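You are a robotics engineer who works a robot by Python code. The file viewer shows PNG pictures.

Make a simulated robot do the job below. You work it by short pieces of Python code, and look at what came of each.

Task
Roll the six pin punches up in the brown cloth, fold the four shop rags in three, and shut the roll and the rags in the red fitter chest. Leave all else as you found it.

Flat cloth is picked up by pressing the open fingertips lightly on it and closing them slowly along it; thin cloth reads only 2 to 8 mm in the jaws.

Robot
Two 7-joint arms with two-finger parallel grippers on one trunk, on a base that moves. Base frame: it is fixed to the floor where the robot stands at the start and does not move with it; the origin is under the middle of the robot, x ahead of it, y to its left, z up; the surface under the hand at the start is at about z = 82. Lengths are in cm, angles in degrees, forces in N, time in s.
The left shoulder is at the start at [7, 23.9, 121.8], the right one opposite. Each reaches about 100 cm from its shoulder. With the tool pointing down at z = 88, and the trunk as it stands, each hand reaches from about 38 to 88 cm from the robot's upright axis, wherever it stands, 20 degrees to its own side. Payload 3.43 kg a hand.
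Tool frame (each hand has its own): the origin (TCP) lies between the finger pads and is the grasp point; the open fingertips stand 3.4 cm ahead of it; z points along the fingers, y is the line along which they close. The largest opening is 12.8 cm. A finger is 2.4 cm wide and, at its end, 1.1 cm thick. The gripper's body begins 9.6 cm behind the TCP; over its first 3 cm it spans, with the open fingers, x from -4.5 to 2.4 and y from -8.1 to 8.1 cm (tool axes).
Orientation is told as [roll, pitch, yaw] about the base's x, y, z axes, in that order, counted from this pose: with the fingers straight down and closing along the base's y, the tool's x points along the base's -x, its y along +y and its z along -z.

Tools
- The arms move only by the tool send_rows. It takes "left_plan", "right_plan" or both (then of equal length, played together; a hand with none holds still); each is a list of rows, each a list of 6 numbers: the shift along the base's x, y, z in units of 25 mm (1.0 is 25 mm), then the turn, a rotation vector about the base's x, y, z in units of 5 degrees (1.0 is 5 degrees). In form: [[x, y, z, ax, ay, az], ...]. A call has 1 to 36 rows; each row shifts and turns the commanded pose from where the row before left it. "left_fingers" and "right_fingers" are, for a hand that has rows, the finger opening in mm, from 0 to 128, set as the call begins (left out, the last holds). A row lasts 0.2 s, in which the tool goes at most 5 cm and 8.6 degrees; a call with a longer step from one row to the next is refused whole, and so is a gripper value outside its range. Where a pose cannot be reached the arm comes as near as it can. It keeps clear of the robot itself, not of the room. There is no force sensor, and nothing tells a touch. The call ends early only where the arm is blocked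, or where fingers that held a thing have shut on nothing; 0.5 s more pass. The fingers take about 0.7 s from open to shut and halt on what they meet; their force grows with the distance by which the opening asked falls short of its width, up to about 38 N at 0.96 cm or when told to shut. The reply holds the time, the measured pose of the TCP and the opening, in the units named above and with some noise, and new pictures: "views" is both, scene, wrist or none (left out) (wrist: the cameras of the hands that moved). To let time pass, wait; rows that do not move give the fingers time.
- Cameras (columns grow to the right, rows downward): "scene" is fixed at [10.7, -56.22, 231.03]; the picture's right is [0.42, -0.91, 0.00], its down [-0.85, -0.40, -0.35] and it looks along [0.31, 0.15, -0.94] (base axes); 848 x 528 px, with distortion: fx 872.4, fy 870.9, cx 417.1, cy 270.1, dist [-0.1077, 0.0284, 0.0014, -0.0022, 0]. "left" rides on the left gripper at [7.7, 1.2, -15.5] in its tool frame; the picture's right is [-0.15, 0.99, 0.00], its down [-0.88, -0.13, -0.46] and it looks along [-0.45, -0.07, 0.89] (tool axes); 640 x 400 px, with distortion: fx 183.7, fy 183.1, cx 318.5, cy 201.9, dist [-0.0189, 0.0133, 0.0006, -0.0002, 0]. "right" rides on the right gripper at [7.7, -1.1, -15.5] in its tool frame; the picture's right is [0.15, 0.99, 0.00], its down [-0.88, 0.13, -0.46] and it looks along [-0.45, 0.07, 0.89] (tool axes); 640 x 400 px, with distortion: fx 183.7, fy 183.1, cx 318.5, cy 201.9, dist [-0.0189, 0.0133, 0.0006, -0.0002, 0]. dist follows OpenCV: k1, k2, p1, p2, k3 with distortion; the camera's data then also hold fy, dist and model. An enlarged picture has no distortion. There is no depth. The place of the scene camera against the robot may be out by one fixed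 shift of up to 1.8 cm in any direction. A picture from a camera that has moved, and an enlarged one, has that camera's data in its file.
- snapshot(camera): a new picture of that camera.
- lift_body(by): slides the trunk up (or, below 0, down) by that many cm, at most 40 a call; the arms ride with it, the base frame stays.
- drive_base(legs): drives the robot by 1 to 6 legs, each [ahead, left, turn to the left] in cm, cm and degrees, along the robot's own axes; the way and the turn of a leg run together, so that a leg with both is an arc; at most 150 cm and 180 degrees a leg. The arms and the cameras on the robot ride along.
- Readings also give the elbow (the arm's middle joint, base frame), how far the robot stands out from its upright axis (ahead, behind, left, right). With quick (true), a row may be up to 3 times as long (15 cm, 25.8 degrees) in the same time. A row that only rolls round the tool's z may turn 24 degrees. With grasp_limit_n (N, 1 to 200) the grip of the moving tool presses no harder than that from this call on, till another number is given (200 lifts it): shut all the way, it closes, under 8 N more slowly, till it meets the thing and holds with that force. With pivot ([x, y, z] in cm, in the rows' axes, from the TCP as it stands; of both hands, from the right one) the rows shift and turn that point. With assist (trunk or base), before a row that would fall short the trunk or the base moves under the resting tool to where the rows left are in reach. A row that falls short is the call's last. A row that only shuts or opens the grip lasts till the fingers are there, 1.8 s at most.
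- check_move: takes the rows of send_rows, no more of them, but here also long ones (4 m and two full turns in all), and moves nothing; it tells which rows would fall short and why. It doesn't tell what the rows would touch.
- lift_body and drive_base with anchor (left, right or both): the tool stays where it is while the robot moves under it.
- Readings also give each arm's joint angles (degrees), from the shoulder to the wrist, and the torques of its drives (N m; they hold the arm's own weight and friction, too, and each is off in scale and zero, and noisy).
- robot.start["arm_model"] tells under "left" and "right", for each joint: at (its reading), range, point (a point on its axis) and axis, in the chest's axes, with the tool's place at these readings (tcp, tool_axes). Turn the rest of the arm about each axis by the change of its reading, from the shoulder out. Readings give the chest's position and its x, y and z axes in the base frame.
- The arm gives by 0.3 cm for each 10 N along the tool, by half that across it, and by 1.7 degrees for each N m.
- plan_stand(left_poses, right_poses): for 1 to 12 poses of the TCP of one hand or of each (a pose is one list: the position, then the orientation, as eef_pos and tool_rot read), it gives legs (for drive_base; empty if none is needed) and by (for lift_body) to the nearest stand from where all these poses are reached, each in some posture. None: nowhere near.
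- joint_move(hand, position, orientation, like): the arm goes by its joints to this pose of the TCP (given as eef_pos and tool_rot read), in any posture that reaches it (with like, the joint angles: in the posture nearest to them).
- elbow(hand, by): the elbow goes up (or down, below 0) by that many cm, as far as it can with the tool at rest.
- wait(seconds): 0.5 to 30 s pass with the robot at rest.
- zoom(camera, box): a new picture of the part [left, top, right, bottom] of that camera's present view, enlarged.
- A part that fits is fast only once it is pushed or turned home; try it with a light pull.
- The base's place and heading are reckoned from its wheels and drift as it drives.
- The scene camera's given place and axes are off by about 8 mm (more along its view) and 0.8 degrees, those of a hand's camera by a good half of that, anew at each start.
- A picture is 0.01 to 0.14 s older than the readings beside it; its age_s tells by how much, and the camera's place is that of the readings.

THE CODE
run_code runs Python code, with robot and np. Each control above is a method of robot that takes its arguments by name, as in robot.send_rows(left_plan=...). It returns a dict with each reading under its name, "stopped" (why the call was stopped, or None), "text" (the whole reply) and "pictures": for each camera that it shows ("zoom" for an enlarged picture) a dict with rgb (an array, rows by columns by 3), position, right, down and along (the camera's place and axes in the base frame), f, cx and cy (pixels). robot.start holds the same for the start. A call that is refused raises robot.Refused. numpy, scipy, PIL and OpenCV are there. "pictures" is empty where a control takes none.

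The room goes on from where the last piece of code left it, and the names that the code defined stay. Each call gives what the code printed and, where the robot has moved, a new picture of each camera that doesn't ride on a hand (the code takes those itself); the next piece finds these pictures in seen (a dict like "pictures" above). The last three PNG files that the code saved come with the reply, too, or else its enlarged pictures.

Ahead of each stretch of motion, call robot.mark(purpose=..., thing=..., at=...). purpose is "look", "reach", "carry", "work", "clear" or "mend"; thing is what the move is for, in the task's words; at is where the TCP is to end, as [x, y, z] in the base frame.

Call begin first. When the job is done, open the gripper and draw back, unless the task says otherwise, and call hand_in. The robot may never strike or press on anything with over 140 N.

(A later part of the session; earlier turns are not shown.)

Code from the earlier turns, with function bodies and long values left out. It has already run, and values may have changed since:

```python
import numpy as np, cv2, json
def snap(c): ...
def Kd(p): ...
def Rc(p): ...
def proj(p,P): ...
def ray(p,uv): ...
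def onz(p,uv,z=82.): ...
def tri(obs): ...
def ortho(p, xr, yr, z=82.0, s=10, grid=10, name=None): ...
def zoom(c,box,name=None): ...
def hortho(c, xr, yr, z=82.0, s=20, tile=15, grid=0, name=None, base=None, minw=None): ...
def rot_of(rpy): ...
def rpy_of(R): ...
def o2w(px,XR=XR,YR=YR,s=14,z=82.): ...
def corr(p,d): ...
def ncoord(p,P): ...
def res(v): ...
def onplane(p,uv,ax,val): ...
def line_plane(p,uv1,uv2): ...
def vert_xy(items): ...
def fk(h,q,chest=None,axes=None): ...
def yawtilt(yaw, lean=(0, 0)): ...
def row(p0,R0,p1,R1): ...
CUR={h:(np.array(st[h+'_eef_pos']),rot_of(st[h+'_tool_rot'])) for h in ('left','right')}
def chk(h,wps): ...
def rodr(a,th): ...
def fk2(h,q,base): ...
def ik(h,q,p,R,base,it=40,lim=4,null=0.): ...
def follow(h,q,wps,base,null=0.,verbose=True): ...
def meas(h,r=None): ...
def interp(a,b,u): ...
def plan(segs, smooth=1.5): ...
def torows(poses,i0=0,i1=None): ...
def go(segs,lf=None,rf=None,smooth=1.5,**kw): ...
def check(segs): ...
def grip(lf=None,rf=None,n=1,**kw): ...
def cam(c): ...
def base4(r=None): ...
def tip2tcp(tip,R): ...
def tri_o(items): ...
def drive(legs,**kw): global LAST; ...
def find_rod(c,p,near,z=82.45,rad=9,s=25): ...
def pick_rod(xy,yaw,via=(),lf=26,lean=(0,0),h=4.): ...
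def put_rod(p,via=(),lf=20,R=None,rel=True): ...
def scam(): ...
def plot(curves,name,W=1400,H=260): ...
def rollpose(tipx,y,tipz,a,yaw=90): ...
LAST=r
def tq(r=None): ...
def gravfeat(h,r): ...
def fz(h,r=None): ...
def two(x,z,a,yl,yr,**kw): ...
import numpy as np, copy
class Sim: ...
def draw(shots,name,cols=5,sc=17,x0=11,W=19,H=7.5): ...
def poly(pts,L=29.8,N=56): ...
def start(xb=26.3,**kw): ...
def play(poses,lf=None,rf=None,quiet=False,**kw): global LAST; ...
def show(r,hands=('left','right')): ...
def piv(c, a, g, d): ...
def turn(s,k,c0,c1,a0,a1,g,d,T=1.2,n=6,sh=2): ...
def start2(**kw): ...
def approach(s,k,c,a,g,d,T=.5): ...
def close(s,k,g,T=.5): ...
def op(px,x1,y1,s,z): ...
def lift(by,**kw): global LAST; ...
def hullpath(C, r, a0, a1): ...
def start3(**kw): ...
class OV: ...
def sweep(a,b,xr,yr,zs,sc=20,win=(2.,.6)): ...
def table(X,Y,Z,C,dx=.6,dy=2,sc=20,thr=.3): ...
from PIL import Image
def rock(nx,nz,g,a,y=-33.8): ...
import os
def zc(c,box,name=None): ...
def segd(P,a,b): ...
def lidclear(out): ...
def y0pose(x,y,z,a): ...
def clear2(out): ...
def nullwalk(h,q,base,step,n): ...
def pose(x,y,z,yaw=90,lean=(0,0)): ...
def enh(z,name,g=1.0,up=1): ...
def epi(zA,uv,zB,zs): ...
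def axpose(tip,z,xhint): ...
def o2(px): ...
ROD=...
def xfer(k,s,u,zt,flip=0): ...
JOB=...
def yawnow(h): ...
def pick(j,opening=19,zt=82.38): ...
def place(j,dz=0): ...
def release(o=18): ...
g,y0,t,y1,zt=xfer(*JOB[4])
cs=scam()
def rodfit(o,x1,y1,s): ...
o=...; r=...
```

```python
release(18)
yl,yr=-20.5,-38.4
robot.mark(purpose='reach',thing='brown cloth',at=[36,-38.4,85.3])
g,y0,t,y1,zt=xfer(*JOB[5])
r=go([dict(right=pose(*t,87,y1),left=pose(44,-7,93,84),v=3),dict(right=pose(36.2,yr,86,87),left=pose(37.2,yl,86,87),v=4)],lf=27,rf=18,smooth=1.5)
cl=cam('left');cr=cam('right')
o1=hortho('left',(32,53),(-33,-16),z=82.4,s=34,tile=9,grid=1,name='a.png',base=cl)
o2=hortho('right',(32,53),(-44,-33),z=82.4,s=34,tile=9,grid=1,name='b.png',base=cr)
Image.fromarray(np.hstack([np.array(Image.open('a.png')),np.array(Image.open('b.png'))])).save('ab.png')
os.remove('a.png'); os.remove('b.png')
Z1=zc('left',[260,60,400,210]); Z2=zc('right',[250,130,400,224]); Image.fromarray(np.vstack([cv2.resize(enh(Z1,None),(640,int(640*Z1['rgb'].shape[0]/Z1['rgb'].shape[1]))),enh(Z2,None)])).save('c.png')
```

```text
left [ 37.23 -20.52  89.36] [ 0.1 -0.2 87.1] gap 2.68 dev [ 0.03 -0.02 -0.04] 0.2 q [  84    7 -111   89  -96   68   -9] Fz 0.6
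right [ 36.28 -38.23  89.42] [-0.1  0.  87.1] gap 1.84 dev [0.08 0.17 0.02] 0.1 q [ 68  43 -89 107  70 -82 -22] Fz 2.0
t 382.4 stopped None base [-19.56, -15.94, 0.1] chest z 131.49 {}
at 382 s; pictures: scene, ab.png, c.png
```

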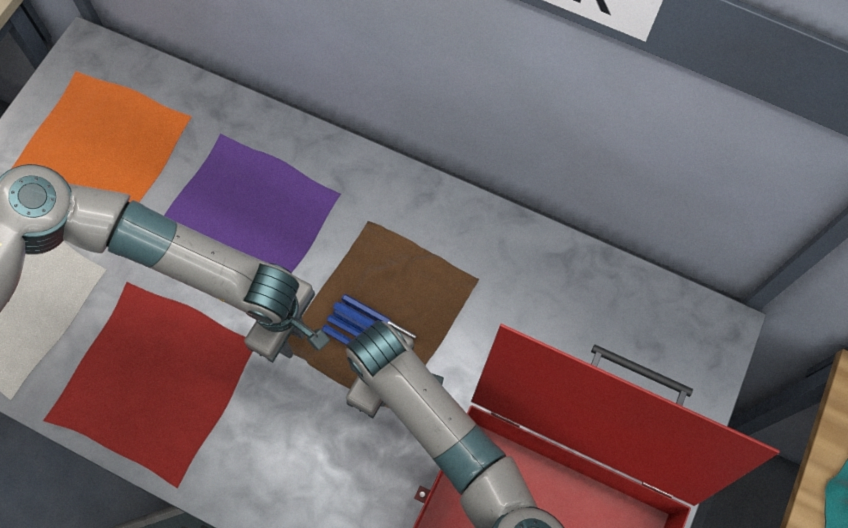

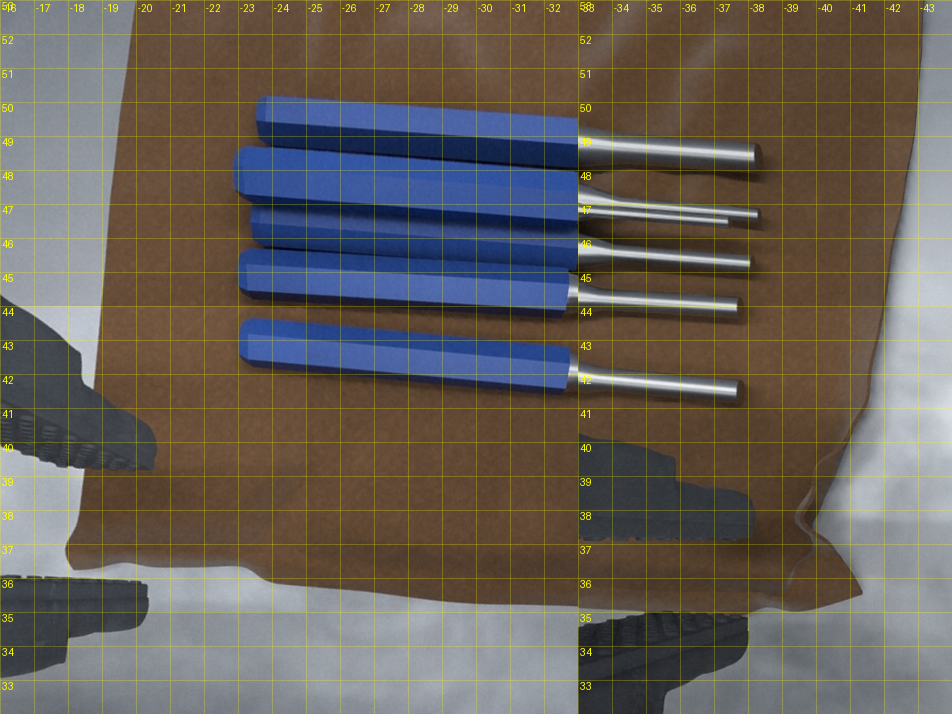

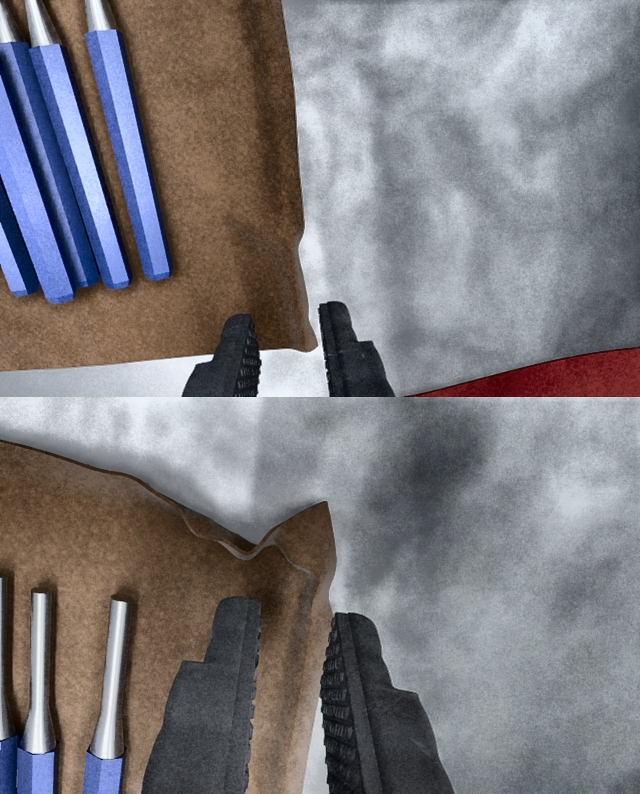

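```python
yl,yr=-20.5,-38.2
r=go([dict(left=pose(37.3,yl,81.9,86,(2,0)),right=pose(36.05,yr,81.9,86,(2,0)),v=1.8)],lf=27,rf=27,smooth=1,quiet=True)
r=grip(lf=0,rf=0,grasp_limit_n=7)
Z1=zc('left',[250,110,400,204]); Z2=zc('right',[250,130,400,224]); Image.fromarray(np.vstack([enh(Z1,None),enh(Z2,None)])).save('c.png')
```

```text
left [ 37.27 -20.55  85.48] [-2.2  0.1 86.1] gap 0.31 dev [ 0.09 -0.05  0.18] 0.3 q [  81    6 -113   87 -101   65   -8] Fz 5.9
right [ 36.01 -38.04  85.5 ] [-2.3 -0.4 86.1] gap 0.29 dev [0.08 0.16 0.2 ] 0.4 q [ 65  42 -91 105  65 -77 -20] Fz 4.6
t 385.2 stopped None base [-19.56, -15.94, 0.0] chest z 131.64 {}
at 385 s; pictures: scene, c.png
```

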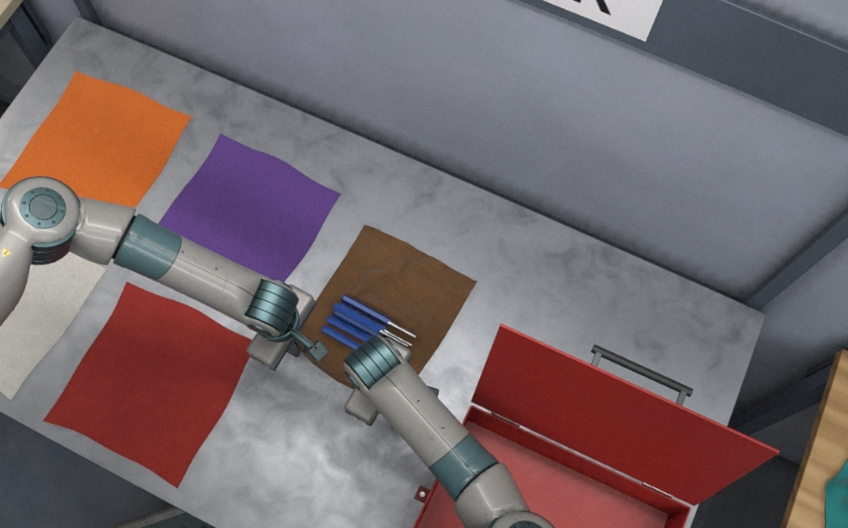

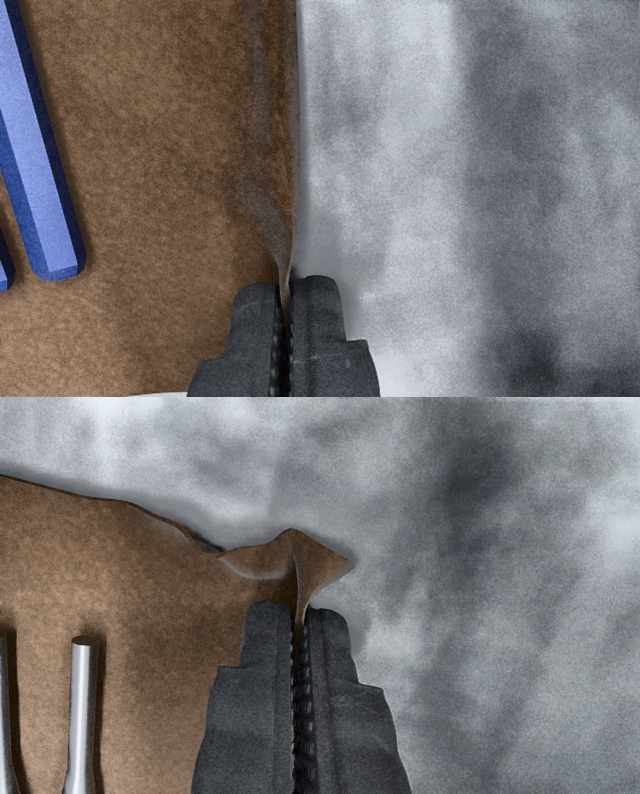

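```python
robot.mark(purpose='work',thing='brown cloth',at=[11.5,-39.5,86])
yl,yr=-21.7,-39.5
r=go([dict(left=pose(36.9,-20.5,82.6,86),right=pose(35.75,-38.2,82.6,86),v=.7)],smooth=.5,grasp_limit_n=25,quiet=True)
r=go([dict(left=pose(24,-21.4,82.6,90),right=pose(24,-39.2,82.6,90),v=2.2),dict(left=pose(11.5,yl,82.6,90),right=pose(11.5,yr,82.6,90),v=2.2)],smooth=4)
o=hortho('scene',(10,42),(-46,-16),z=82.6,s=28,grid=2,name='a.png',base=scam())
o1=hortho('left',(9,30),(-34,-17),z=82.8,s=34,tile=9,grid=1,name='b.png',base=cam('left'))
```

```text
left [ 11.52 -21.68  85.98] [-0.2  0.2 90.1] gap 0.23 dev [ 0.02  0.02 -0.02] 0.3 q [  76    1 -117  122 -118   76   38] Fz 0.8
right [ 11.61 -39.34  86.1 ] [ 0.2  0.1 89.8] gap 0.23 dev [0.11 0.16 0.1 ] 0.3 q [ 54  54 -98 142  48 -86   2] Fz 2.9
t 390.1 stopped None base [-19.56, -15.94, 0.0] chest z 131.64 {}
at 390 s; pictures: scene, a.png, b.png
```

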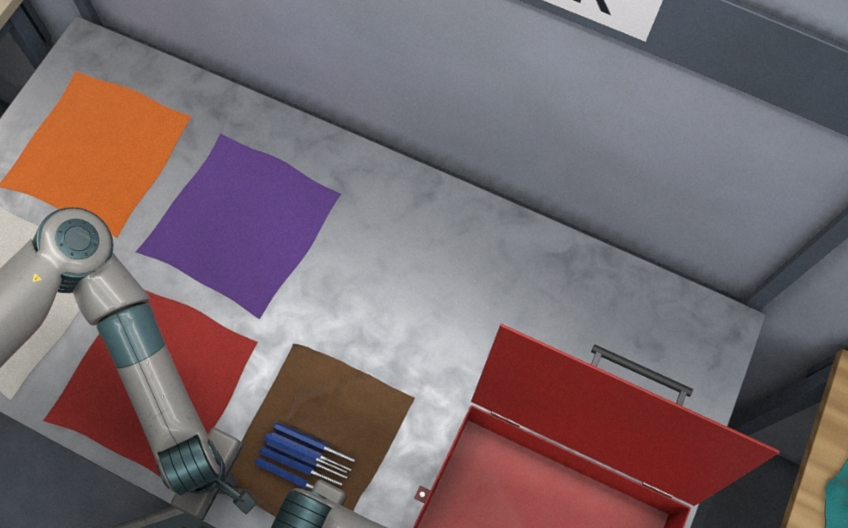

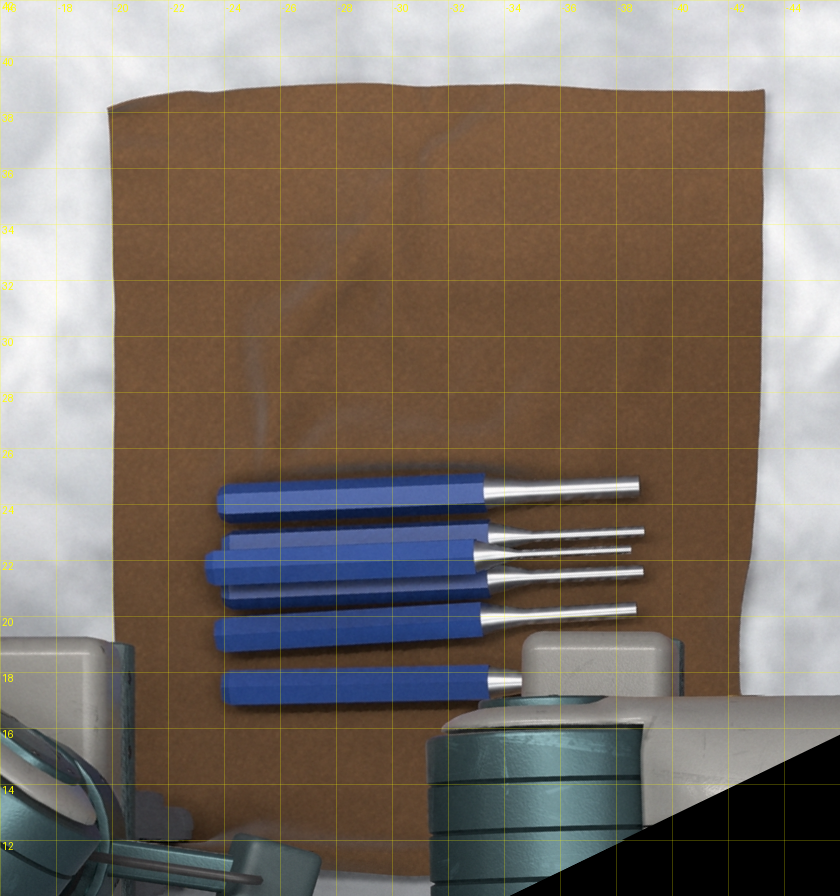

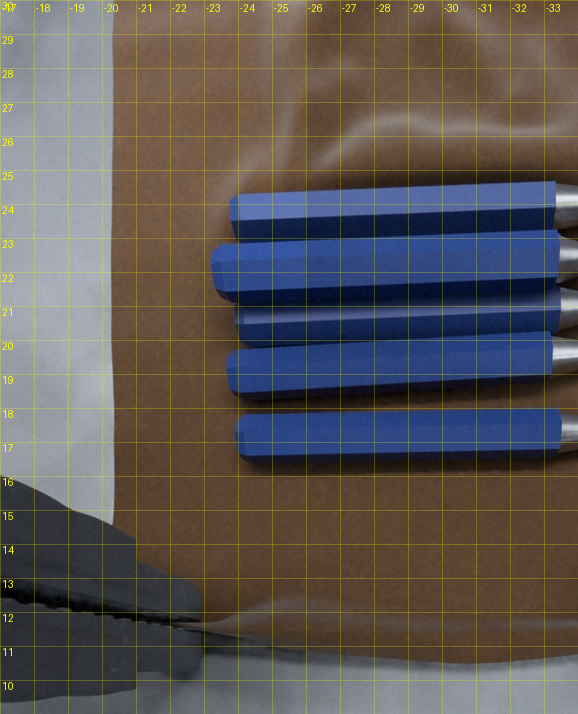

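```python
robot.mark(purpose='work',thing='brown cloth',at=[24.8,-39.5,89.4])
r=go([two(13,85.8,0,yl,yr,v=1.6),two(17,88.7,0,yl,yr,v=1.4),two(21.5,88.3,0,yl,yr,v=1.3),two(24.8,86.0,0,yl,yr,v=1.1)],smooth=2)
cl=cam('left');cr=cam('right')
o1=hortho('left',(14,34),(-34,-17),z=83,s=34,tile=9,grid=1,name='a.png',base=cl)
o2=hortho('right',(14,34),(-45,-34),z=83,s=34,tile=9,grid=1,name='b.png',base=cr)
Image.fromarray(np.hstack([np.array(Image.open('a.png')),np.array(Image.open('b.png'))])).save('ab.png')
os.remove('a.png'); os.remove('b.png')
Z1=zc('left',[230,70,420,189]); Z2=zc('right',[250,130,400,224]); Image.fromarray(np.vstack([enh(Z1,None),enh(Z2,None)])).save('c.png')
```

```text
left [ 24.8  -21.74  89.4 ] [-0.1  0.1 90. ] gap 0.23 dev [-0.   -0.04  0.  ] 0.1 q [  82    7 -112  108 -106   72   16] Fz -2.3
right [ 24.82 -39.4   89.5 ] [-0.1 -0.1 89.9] gap 0.23 dev [0.02 0.1  0.1 ] 0.2 q [ 64  51 -91 127  64 -83 -12] Fz 1.3
t 394.1 stopped None base [-19.56, -15.94, 0.0] chest z 131.63 {}
at 396 s; pictures: scene, ab.png, c.png
```

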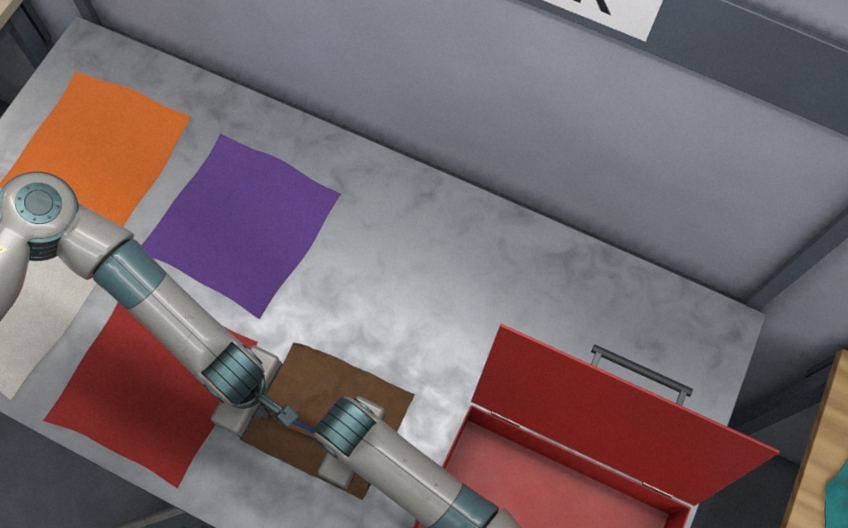

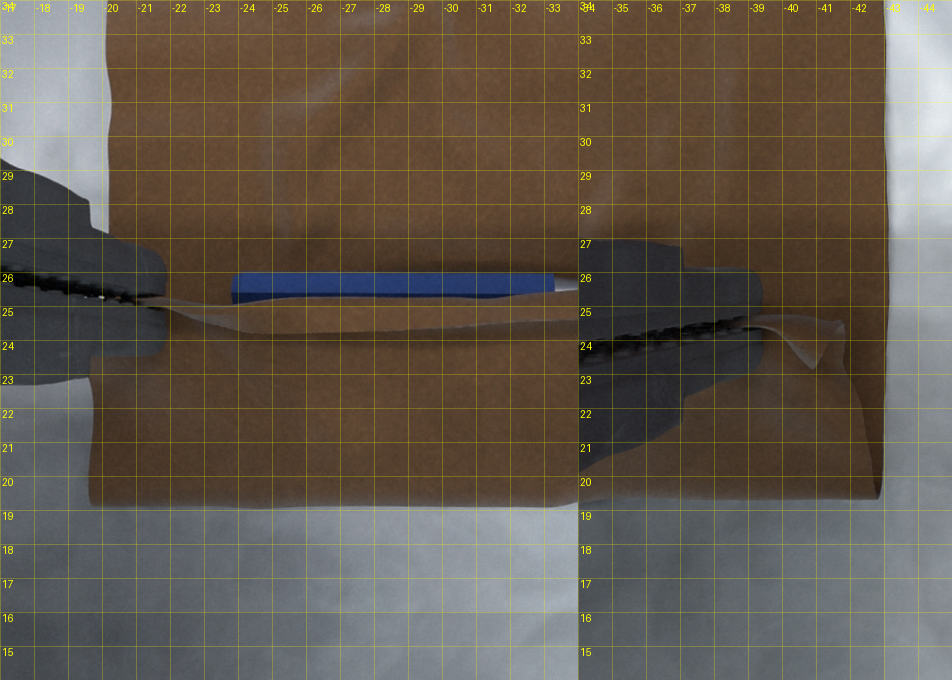

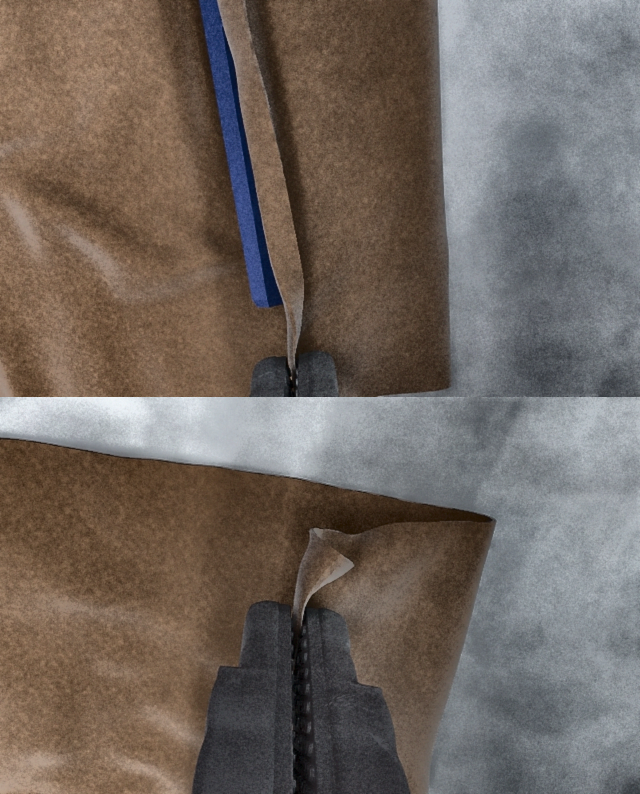

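```python
from scipy.spatial import cKDTree
def boxpts(x,y,z,s=.8): return np.array(np.meshgrid(*[np.linspace(a,b,max(2,int((b-a)/s)+1)) for a,b in (x,y,z)])).reshape(3,-1).T
def handpts(h,p,R,gap=2.):
    g=gap/2; P=[boxpts((-1.2,1.2),(g,g+1.1),(0,3.4)),boxpts((-1.2,1.2),(-g-1.1,-g),(0,3.4)),boxpts((-1.5,1.5),(g,g+2.4),(-9.6,0)),boxpts((-1.5,1.5),(-g-2.4,-g),(-9.6,0)),
       boxpts((-4.5,2.4),(-max(6.9,g+2.4),max(6.9,g+2.4)),(-15,-9.6)),boxpts((5.7,9.7),(-.9,3.2) if h=='left' else (-3.2,.9),(-19,-15))]
    c=boxpts((-5.3,5.3),(-5.3,5.3),(-28,-15)); P.append(c[np.hypot(c[:,0],c[:,1])<5.4])
    return np.vstack(P)@R.T+p
def hdist(L,R_,gl=1,gr=7): return cKDTree(handpts('left',*L,gl)).query(handpts('right',*R_,gr))[0].min()
def rockf(fx,fz_,g,a,y):   # rock about the far fingertip, a<0 lifts the near one
    s,c=np.sin(np.radians(a)),np.cos(np.radians(a)); return rollpose(fx-g/2*c,y,fz_-g/2*s,a)
YS=-28.7
for ln in [(-20,-35),(-25,-35),(-25,-25)]:
    L=pose(36,-29.5,83,90,ln); low=handpts('left',*L,.8)[:,2].min()
    print(ln,'low',round(low,2),[round(hdist(L,R_,.8,g),1) for R_,g in [(rollpose(22.6,YS,82.4,0),9),(rockf(26,82.35,6.8,-15,YS),6.8)]])
    q,o=follow('left',LAST['left_joint angles'],[pose(30,-20,88,90),L],base4(),verbose=False); print(np.round(q))
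q,o=follow('right',LAST['right_joint angles'],[rollpose(22.6,YS,86,0),rollpose(22.6,YS,82.4,0),rockf(26,82.35,6.8,-15,YS)],base4()); print(clear2(o))
```

```text
(-20, -35) low 81.84 [np.float64(4.5), np.float64(0.9)]
[ 65.  11. -92.  69. -71.  59. -45.]
(-25, -35) low 81.74 [np.float64(5.2), np.float64(1.9)]
[ 64.   8. -90.  62. -66.  65. -50.]
(-25, -25) low 81.9 [np.float64(5.3), np.float64(1.6)]
[ 68.   3. -94.  59. -69.  69. -43.]
[ 22.6 -28.7  89.4] q [ 63.  36. -92. 127.  62. -89.   1.] err 0.0 0.0 elbow [ 20. -63. 115.] wrist [ 22. -29. 113.]
[ 22.6 -28.7  85.8] q [ 60.  36. -94. 124.  58. -86.  -0.] err 0.0 0.0 elbow [ 20. -63. 114.] wrist [ 22. -29. 110.]
[ 23.6  -28.7   86.51] q [ 63.  34. -91. 112.  78. -86. -11.] err 0.0 0.0 elbow [ 21. -61. 115.] wrist [ 30. -29. 110.]
(np.float64(18.4), np.float64(21.5))
at 396 s; pictures: none, as the robot has not moved
```

```python
L=pose(37.1,-28.7,83.0,90,(-26,-38)); low=handpts('left',*L,.6)[:,2].min(); print(low,[round(hdist(L,R_,.6,g),1) for R_,g in [(rollpose(22.6,YS,82.4,0),9),(rockf(26,82.35,6.8,-15,YS),6.8)]])
q,o=follow('left',LAST['left_joint angles'],[pose(30,-20,88,90),L],base4())
r=go([two(25.5,84.3,0,yl,yr,v=1)],smooth=.5,quiet=True)
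robot.mark(purpose='clear',thing='brown cloth',at=[28,-39.5,90])
r=grip(lf=14,rf=14,quiet=True,grasp_limit_n=20)
r=go([two(27.8,84.0,0,yl,yr,v=1.3),two(28.3,87,0,yl,yr,v=2.5)],smooth=1,quiet=True)
robot.mark(purpose='reach',thing='six pin punches',at=[22.6,YS,89.8])
Lup=(L[0]+np.array([0,0,3.]),L[1])
r=go([dict(left=pose(34,-21,87.5,90,(-14,-20)),right=rollpose(25,-36,87.5,0),v=3.5),dict(left=Lup,right=rollpose(22.6,YS,86.4,0),v=3.5)],lf=6,rf=90,smooth=1.5)
o2=hortho('right',(15,34),(-45,-18),z=83.3,s=32,tile=9,grid=1,name='b.png',base=cam('right'))
Image.fromarray(cam('left')['rgb']).save('a.png')
```

```text
81.71797093180315 [np.float64(6.6), np.float64(3.8)]
[ 30.  -20.   91.4] q [  85.    9. -110.  103. -100.   71.    7.] err 0.0 0.0 elbow [ 30.  11. 127.] wrist [ 30. -20. 115.]
[ 38.48 -26.68  85.36] q [ 63.   8. -88.  58. -63.  66. -55.] err 0.0 0.0 elbow [ 26.  11. 112.] wrist [ 48. -13. 102.]
left [ 38.47 -26.62  88.34] [ 30.5  36.4 100.4] gap 0.54 dev [-0.01  0.06 -0.02] 0.2 q [ 65  10 -88  63 -64  66 -51] Fz -0.1
right [ 22.67 -28.45  89.89] [ 0.   0.  89.9] gap 9.04 dev [0.07 0.25 0.09] 0.1 q [ 64  35 -92 127  63 -90   3] Fz 2.8
t 401.3 stopped None base [-19.56, -15.94, 0.1] chest z 131.6 {}
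at 401 s; pictures: scene, b.png, a.png
```

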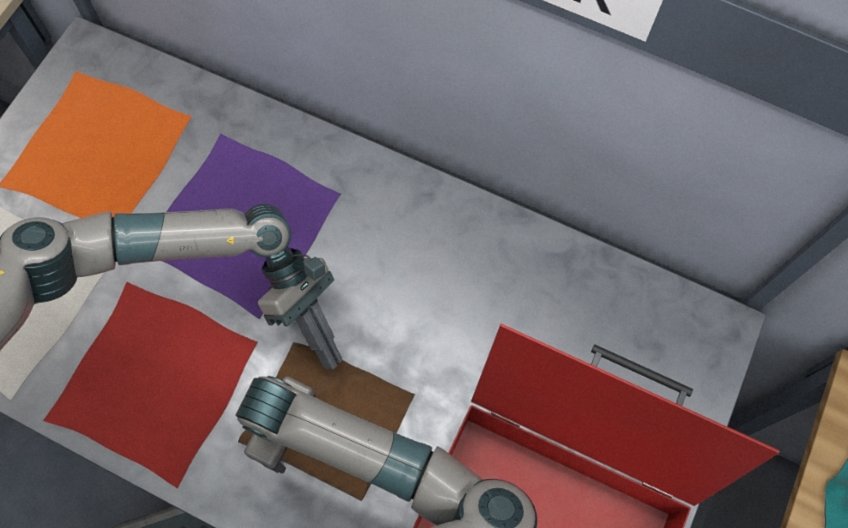

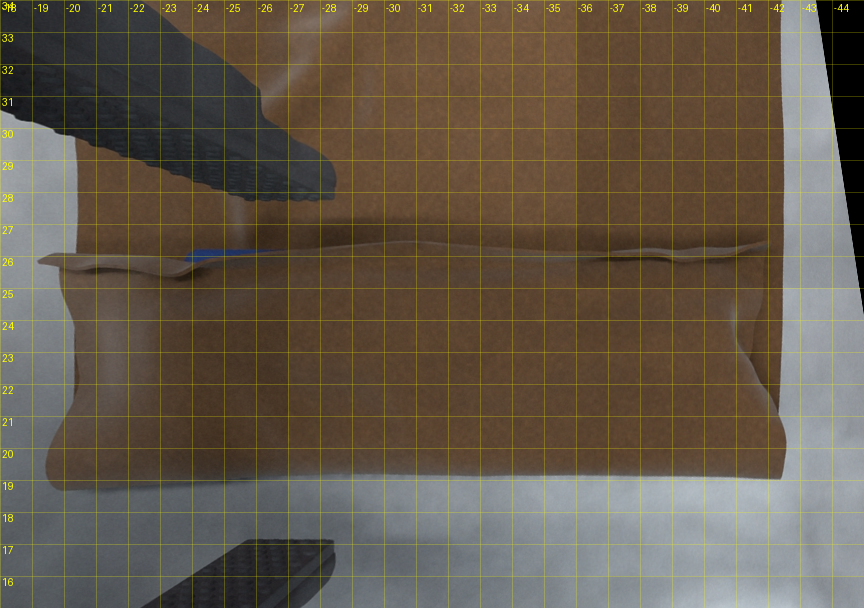

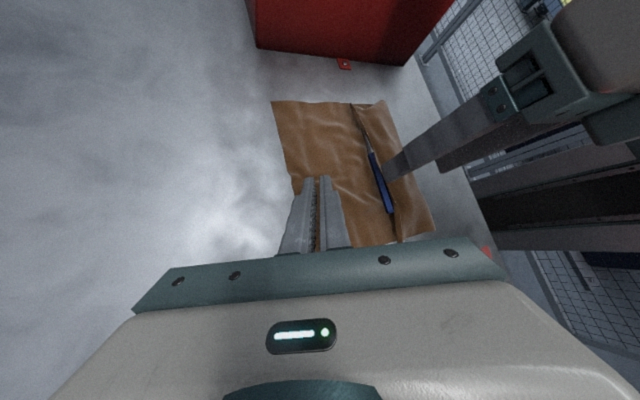

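```python
robot.mark(purpose='work',thing='six pin punches',at=[23.5,YS,86.5])
L=pose(36.6,-28.7,83.08,90,(-26,-38))
r=go([dict(left=L,right=rollpose(22.65,YS-.2,82.4,0),v=2)],smooth=1)
r=grip(rf=66,grasp_limit_n=7)
if r['right_finger_gap']>6.5:
    r=go([dict(right=rockf(26.1,82.4,7,-7,YS-.2),w=3),dict(right=rockf(25.9,82.35,6.8,-15,YS-.2),w=2.5),dict(right=rockf(25.9,82.35,6.8,-15,YS-.2),n=4)],rf=45,smooth=.5,grasp_limit_n=7)
o2=hortho('right',(15,32),(-45,-26),z=83.3,s=36,tile=9,grid=1,name='b.png',base=cam('right'))
Z1=zc('left',[320,90,560,240]); enh(Z1,'a.png')
```

```text
left [ 38.03 -26.65  85.64] [ 30.3  36.6 100.5] gap 0.52 dev [0.05 0.03 0.2 ] 0.4 q [ 63   9 -88  61 -64  66 -53] Fz 6.2
right [ 22.7  -28.63  85.92] [ 0.  -0.1 89.9] gap 9.04 dev [0.05 0.27 0.12] 0.1 q [ 61  35 -94 124  58 -86   1] Fz 3.0
t 402.7 stopped None base [-19.56, -15.94, 0.0] chest z 131.56 {}
right [ 22.71 -28.63  85.87] [ 0.1  0.1 89.9] gap 7.02 dev [0.06 0.27 0.07] 0.2 q [ 61  35 -94 124  59 -86   1] Fz 0.8
t 405.0 stopped None base [-19.56, -15.94, 0.0] chest z 131.55 {}
right [ 23.63 -28.64  86.65] [15.1  0.1 90.1] gap 4.79 dev [0.13 0.26 0.14] 0.2 q [ 63  34 -91 113  78 -87 -10] Fz 2.1
t 407.7 stopped stopped in row 10 (right hand): the held thing left the tool; the commanded pose is now the measured one base [-19.56, -15.94, 0.0] chest z 131.54 {'stopped in row 10 (right hand)': 'the held thing left the tool; the commanded pose is now the measured one'}
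Traceback (most recent call last):
  File "code145", line 6, in <module>
    r=go([dict(right=rockf(26.1,82.4,7,-7,YS-.2),w=3),dict(right=rockf(25.9,82.35,6.8,-15,YS-.2),w=2.5),dict(right=rockf(25.9,82.35,6.8,-15,YS-.2),n=4)],rf=45,smooth=.5,grasp_limit_n=7)
  File "code10", line 56, in go
    def go(segs,lf=None,rf=None,smooth=1.5,**kw): return play(plan(segs,smooth),lf,rf,**kw)
                                                         ~~~~^^^^^^^^^^^^^^^^^^^^^^^^^^^^^^
  File "code39", line 17, in play
    raise RuntimeError('stopped: '+str(r['stopped']))
RuntimeError: stopped: stopped in row 10 (right hand): the held thing left the tool; the commanded pose is now the measured one
at 408 s; pictures: scene
```

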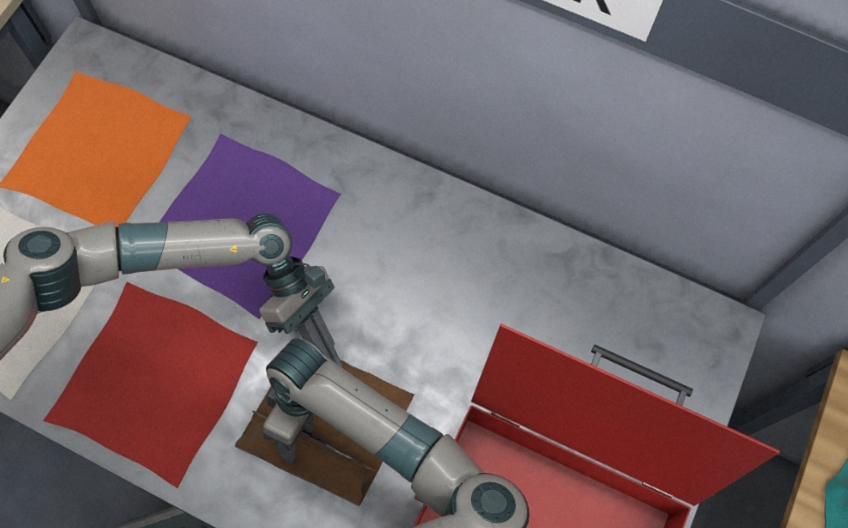

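```python
o2=hortho('right',(14,32),(-45,-24),z=83.,s=36,tile=9,grid=1,name='b.png',base=cam('right'))
Z1=zc('left',[320,80,520,240]); enh(Z1,'a.png',up=1.5)
o=hortho('scene',(14,34),(-46,-17),z=83,s=30,grid=2,name='c.png',base=scam())
```

```text
at 408 s; pictures: b.png, a.png, c.png
```

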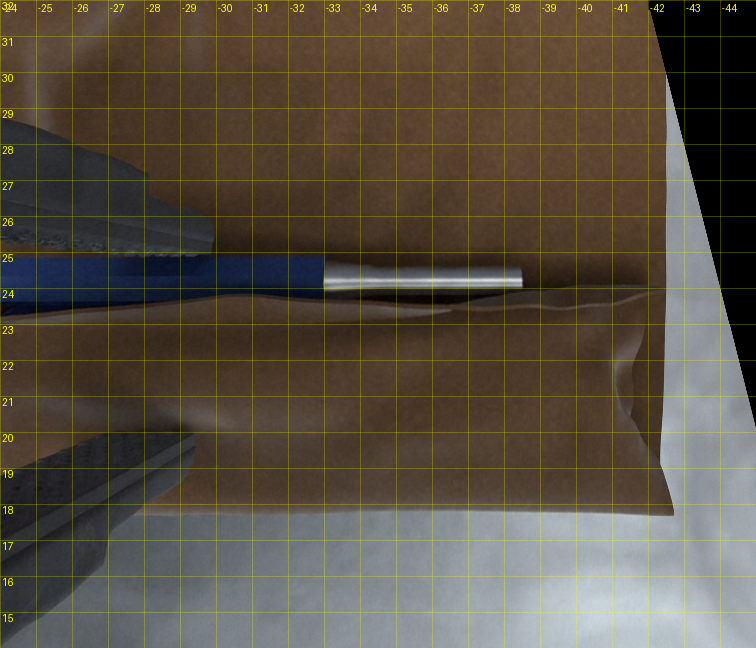

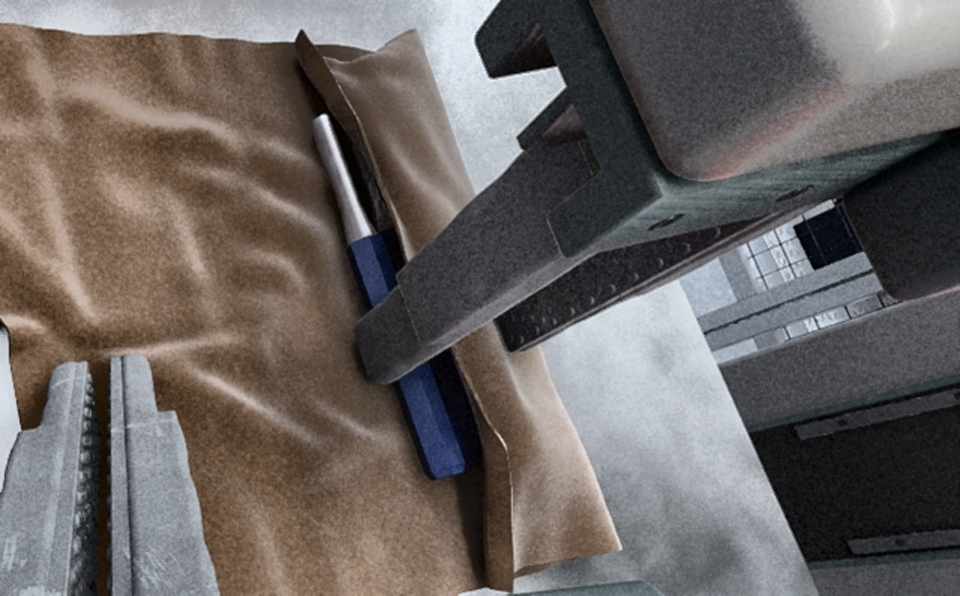

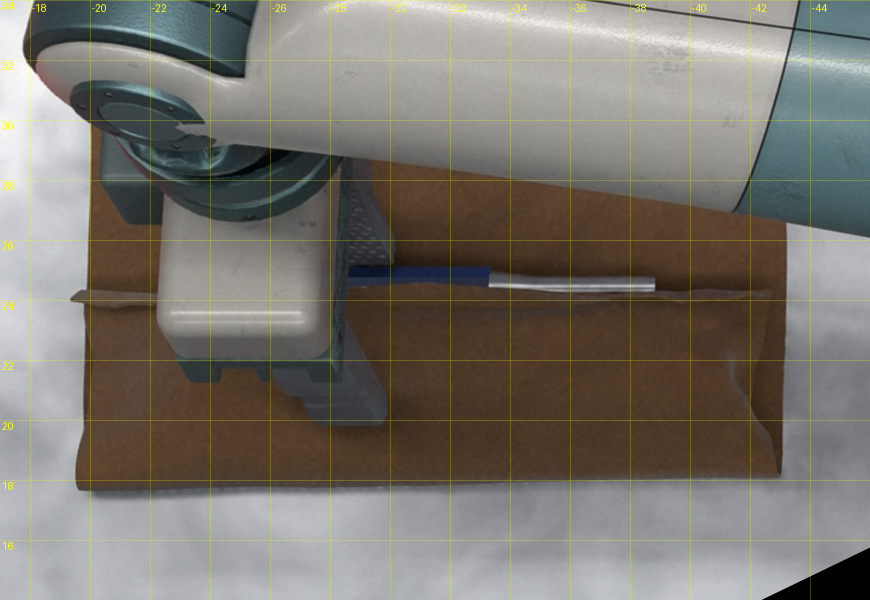

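```python
robot.mark(purpose='mend',thing='six pin punches',at=[22.3,YS,86.3])
Y_=YS-.2
r=go([dict(right=rollpose(22.3,Y_,84.3,-13),v=1),dict(right=rollpose(21.4,Y_,84.1,-10),n=2)],rf=86,smooth=.5,grasp_limit_n=20,quiet=True)
r=go([dict(right=rollpose(21.35,Y_,82.06,2),v=1,w=5)],smooth=1,quiet=True)
r=grip(rf=66,grasp_limit_n=7)
Z1=zc('left',[320,80,520,240]); enh(Z1,'a.png',up=1.5)
o2=hortho('right',(14,32),(-45,-24),z=83.,s=36,tile=9,grid=1,name='b.png',base=cam('right'))
```

```text
right [ 21.18 -28.87  85.55] [-1.8 -0.2 89.9] gap 7.04 dev [-0.05  0.03  0.09] 0.3 q [ 60  36 -95 127  55 -87   3] Fz 4.4
t 412.2 stopped None base [-19.56, -15.94, 0.0] chest z 131.55 {}
at 412 s; pictures: scene, a.png, b.png
```

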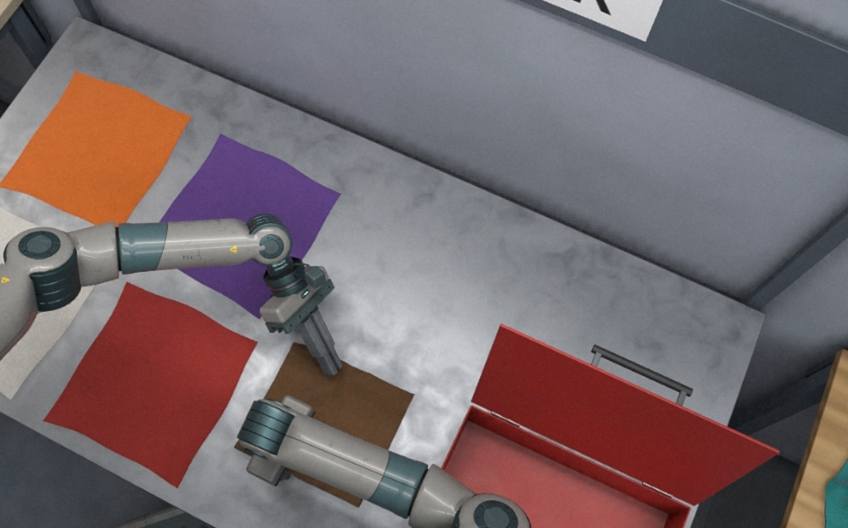

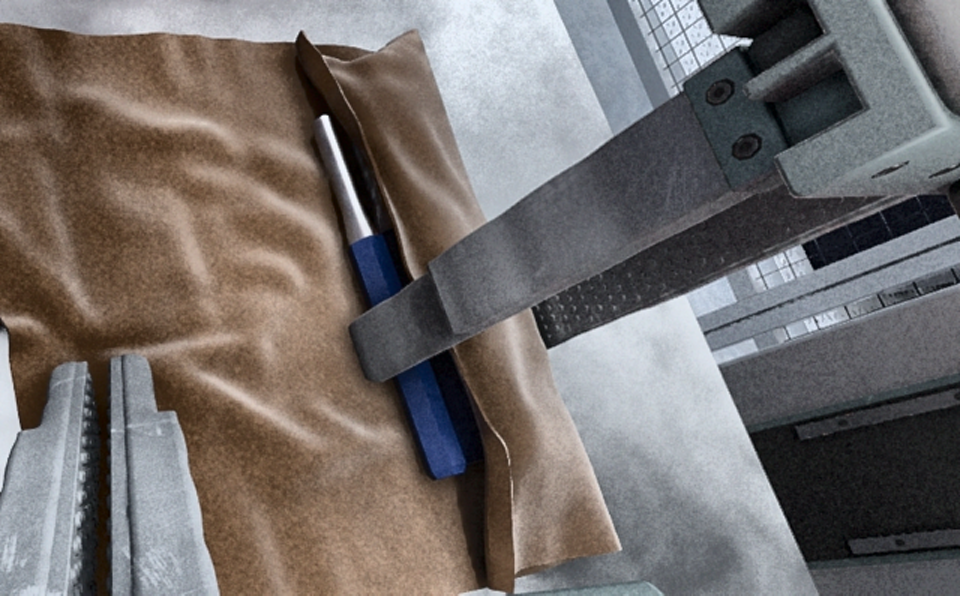

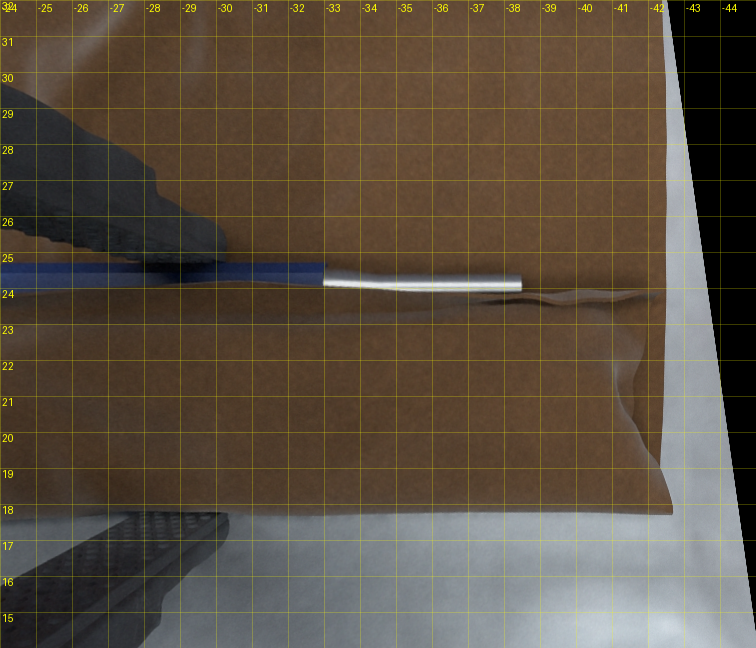

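```python
def tryg(*a,**k):
    try: return go(*a,**k)
    except RuntimeError as e:
        if 'NOT SENT' in str(e): raise
        print(e); return LAST
r=tryg([dict(right=rockf(24.8,82.25,7,-8,Y_),w=2.5)],rf=52,smooth=.5,grasp_limit_n=7.5)
Z1=zc('left',[320,80,520,240]); enh(Z1,'a.png',up=1.5)
o2=hortho('right',(14,32),(-45,-24),z=83.,s=36,tile=9,grid=1,name='b.png',base=cam('right'))
```

```text
right [ 21.77 -28.87  86.17] [ 7.7  0.  89.9] gap 6.79 dev [-0.04  0.03  0.07] 0.3 q [ 62  35 -93 121  68 -86  -3] Fz 3.5
t 414.1 stopped None base [-19.56, -15.94, 0.0] chest z 131.55 {}
at 414 s; pictures: scene, a.png, b.png
```

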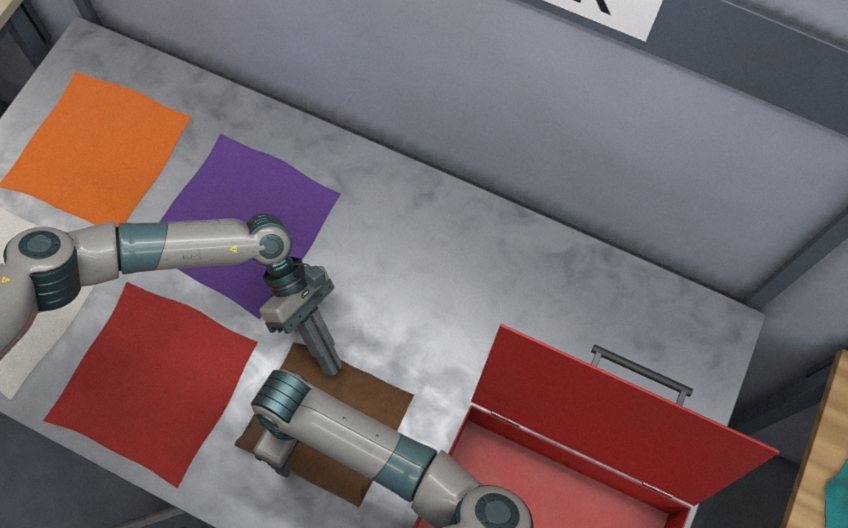

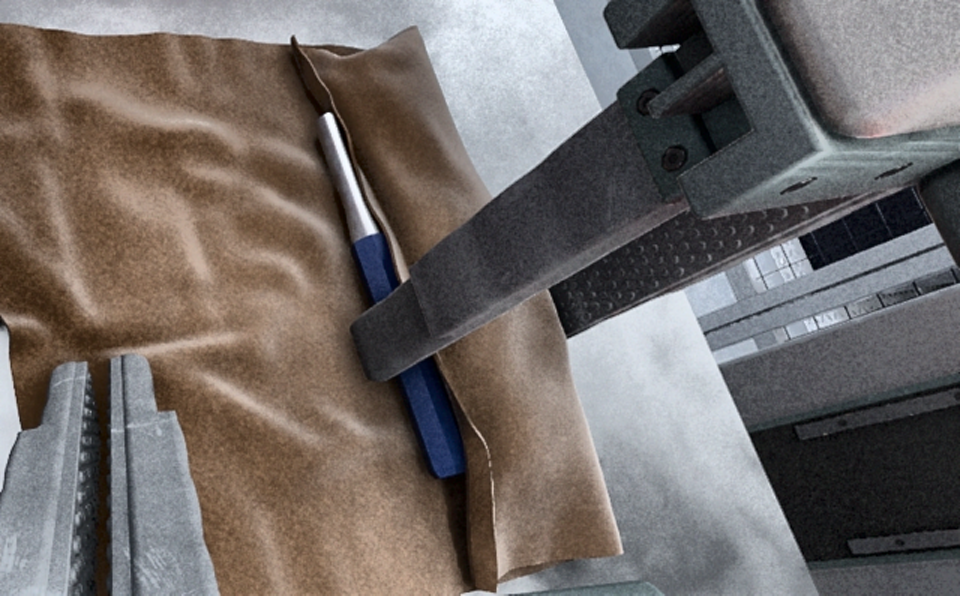

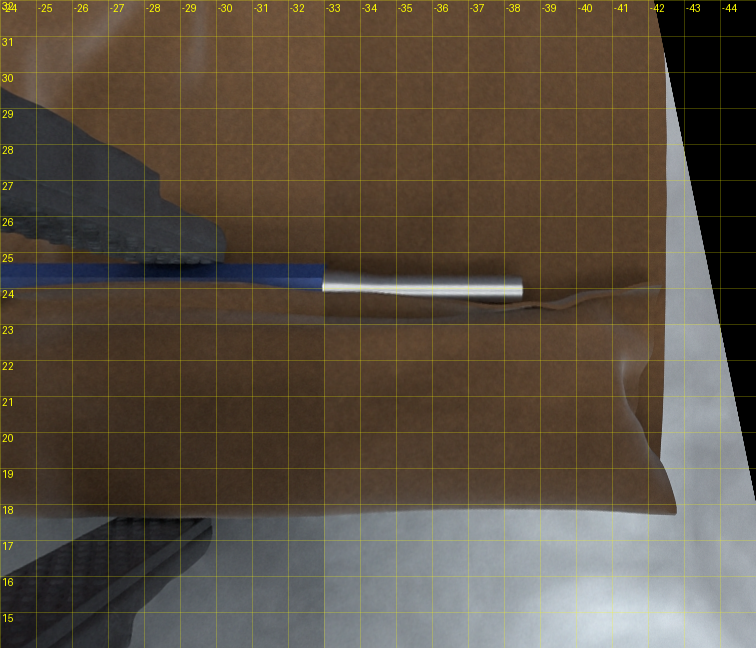

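```python
r=tryg([dict(right=rockf(24.8,82.25,6.8,-13,Y_),w=2),dict(right=rockf(24.8,82.25,6.6,-13.5,Y_),n=4)],rf=47,smooth=.5,grasp_limit_n=7.5)
Z1=zc('left',[320,80,520,240]); enh(Z1,'a.png',up=1.5)
o2=hortho('right',(14,32),(-45,-24),z=83.,s=36,tile=9,grid=1,name='b.png',base=cam('right'))
```

```text
right [ 22.36 -28.91  86.41] [13.4  0.2 90. ] gap 4.86 dev [-0.02 -0.01  0.08] 0.2 q [ 62  34 -92 116  75 -87  -8] Fz 5.7
t 416.5 stopped None base [-19.56, -15.94, 0.0] chest z 131.56 {}
at 417 s; pictures: scene, a.png, b.png
```

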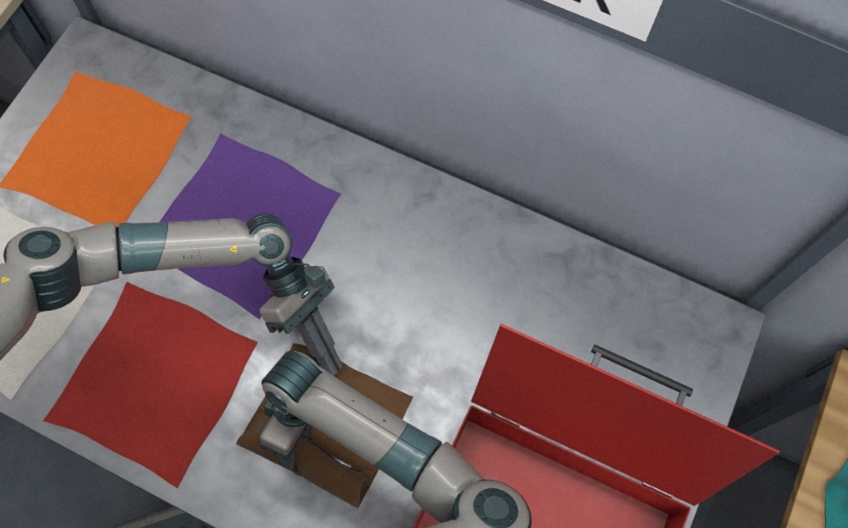

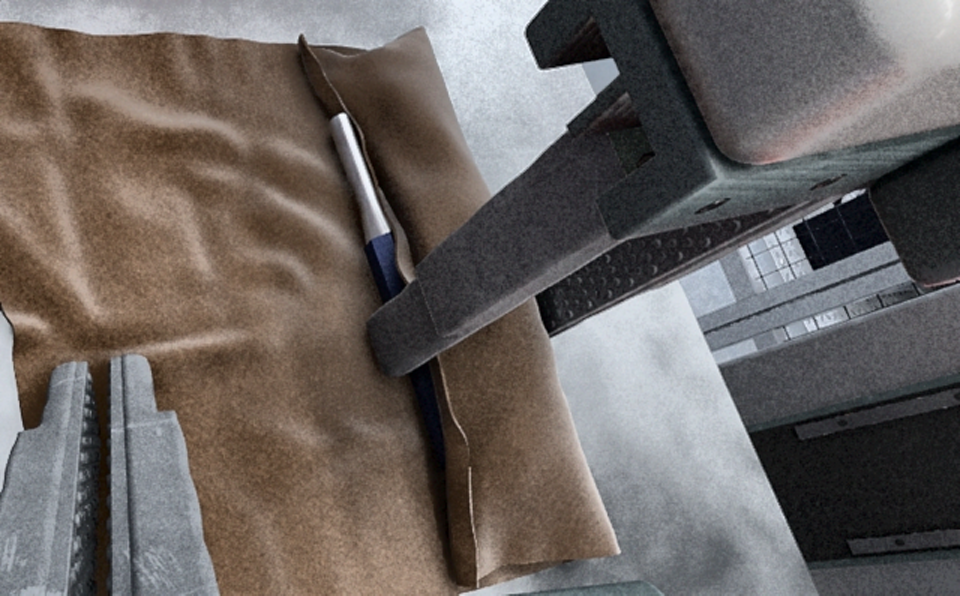

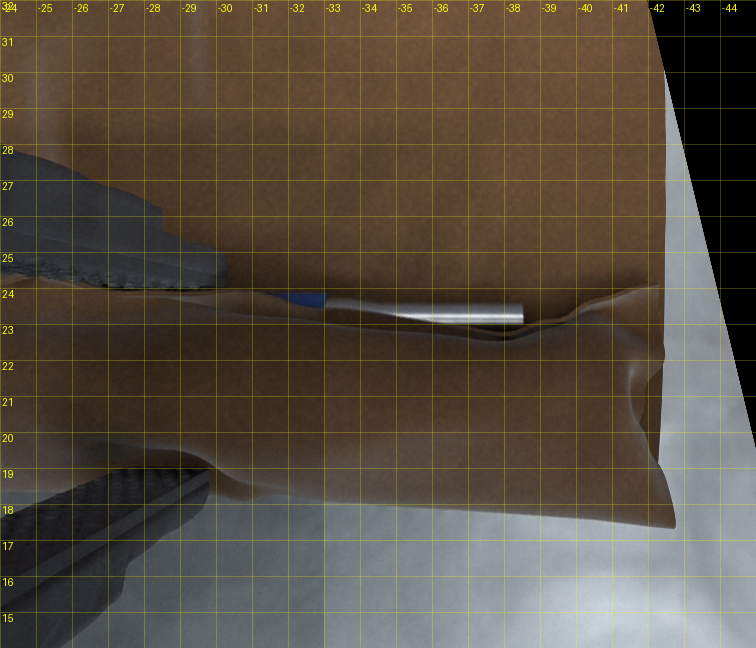

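```python
robot.mark(purpose='clear',thing='six pin punches',at=[23.4,YS,90.5])
r=grip(rf=61,quiet=True,grasp_limit_n=20)
pR,RR=CUR['right']; pL,RL=CUR['left']
r=go([dict(left=(pL+np.array([0.3,1,2.5]),RL),right=(pR-RR[:,2]*4.2,RR),v=2.5)],smooth=.5,quiet=True)
yl,yr=-22.3,-40.6
robot.mark(purpose='reach',thing='brown cloth',at=[37.5,yr,85.3])
segs=[dict(left=pose(37.5,-23,86.5,90,(-14,-20)),right=rollpose(27,-38,87.5,-5),v=3.5),dict(left=rollpose(37.3,yl,85.3,-2),right=rollpose(37.5,yr,85.3,-2),v=3.5)]
q,o=follow('right',LAST['right_joint angles'],[s['right'] for s in segs]+[rollpose(37.5,yr,82,-2)],base4(),verbose=False); print(clear2(o))
r=go(segs,lf=27,rf=27)
cl=cam('left');cr=cam('right')
o1=hortho('left',(15,41),(-34,-17),z=82.3,s=28,tile=9,grid=1,name='a.png',base=cl)
o2=hortho('right',(15,41),(-46,-36),z=82.3,s=28,tile=9,grid=1,name='b.png',base=cr)
Image.fromarray(np.hstack([np.array(Image.open('a.png')),np.array(Image.open('b.png'))])).save('ab.png')
os.remove('a.png'); os.remove('b.png')
o=hortho('scene',(14,34),(-46,-17),z=83,s=30,grid=2,name='c.png',base=scam())
```

```text
(np.float64(10.3), np.float64(23.7))
left [ 37.47 -22.34  88.93] [ 1.8  0.2 90.3] gap 2.74 dev [ 0.05 -0.04  0.23] 0.4 q [  83    5 -109   84  -94   70   -8] Fz -0.6
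right [ 37.56 -40.62  88.69] [ 2.2  0.  90.1] gap 2.74 dev [-0.06 -0.02 -0.01] 0.2 q [ 69  44 -89 102  74 -81 -31] Fz 0.9
t 421.1 stopped None base [-19.56, -15.94, 0.0] chest z 131.47 {}
at 421 s; pictures: scene, ab.png, c.png
```

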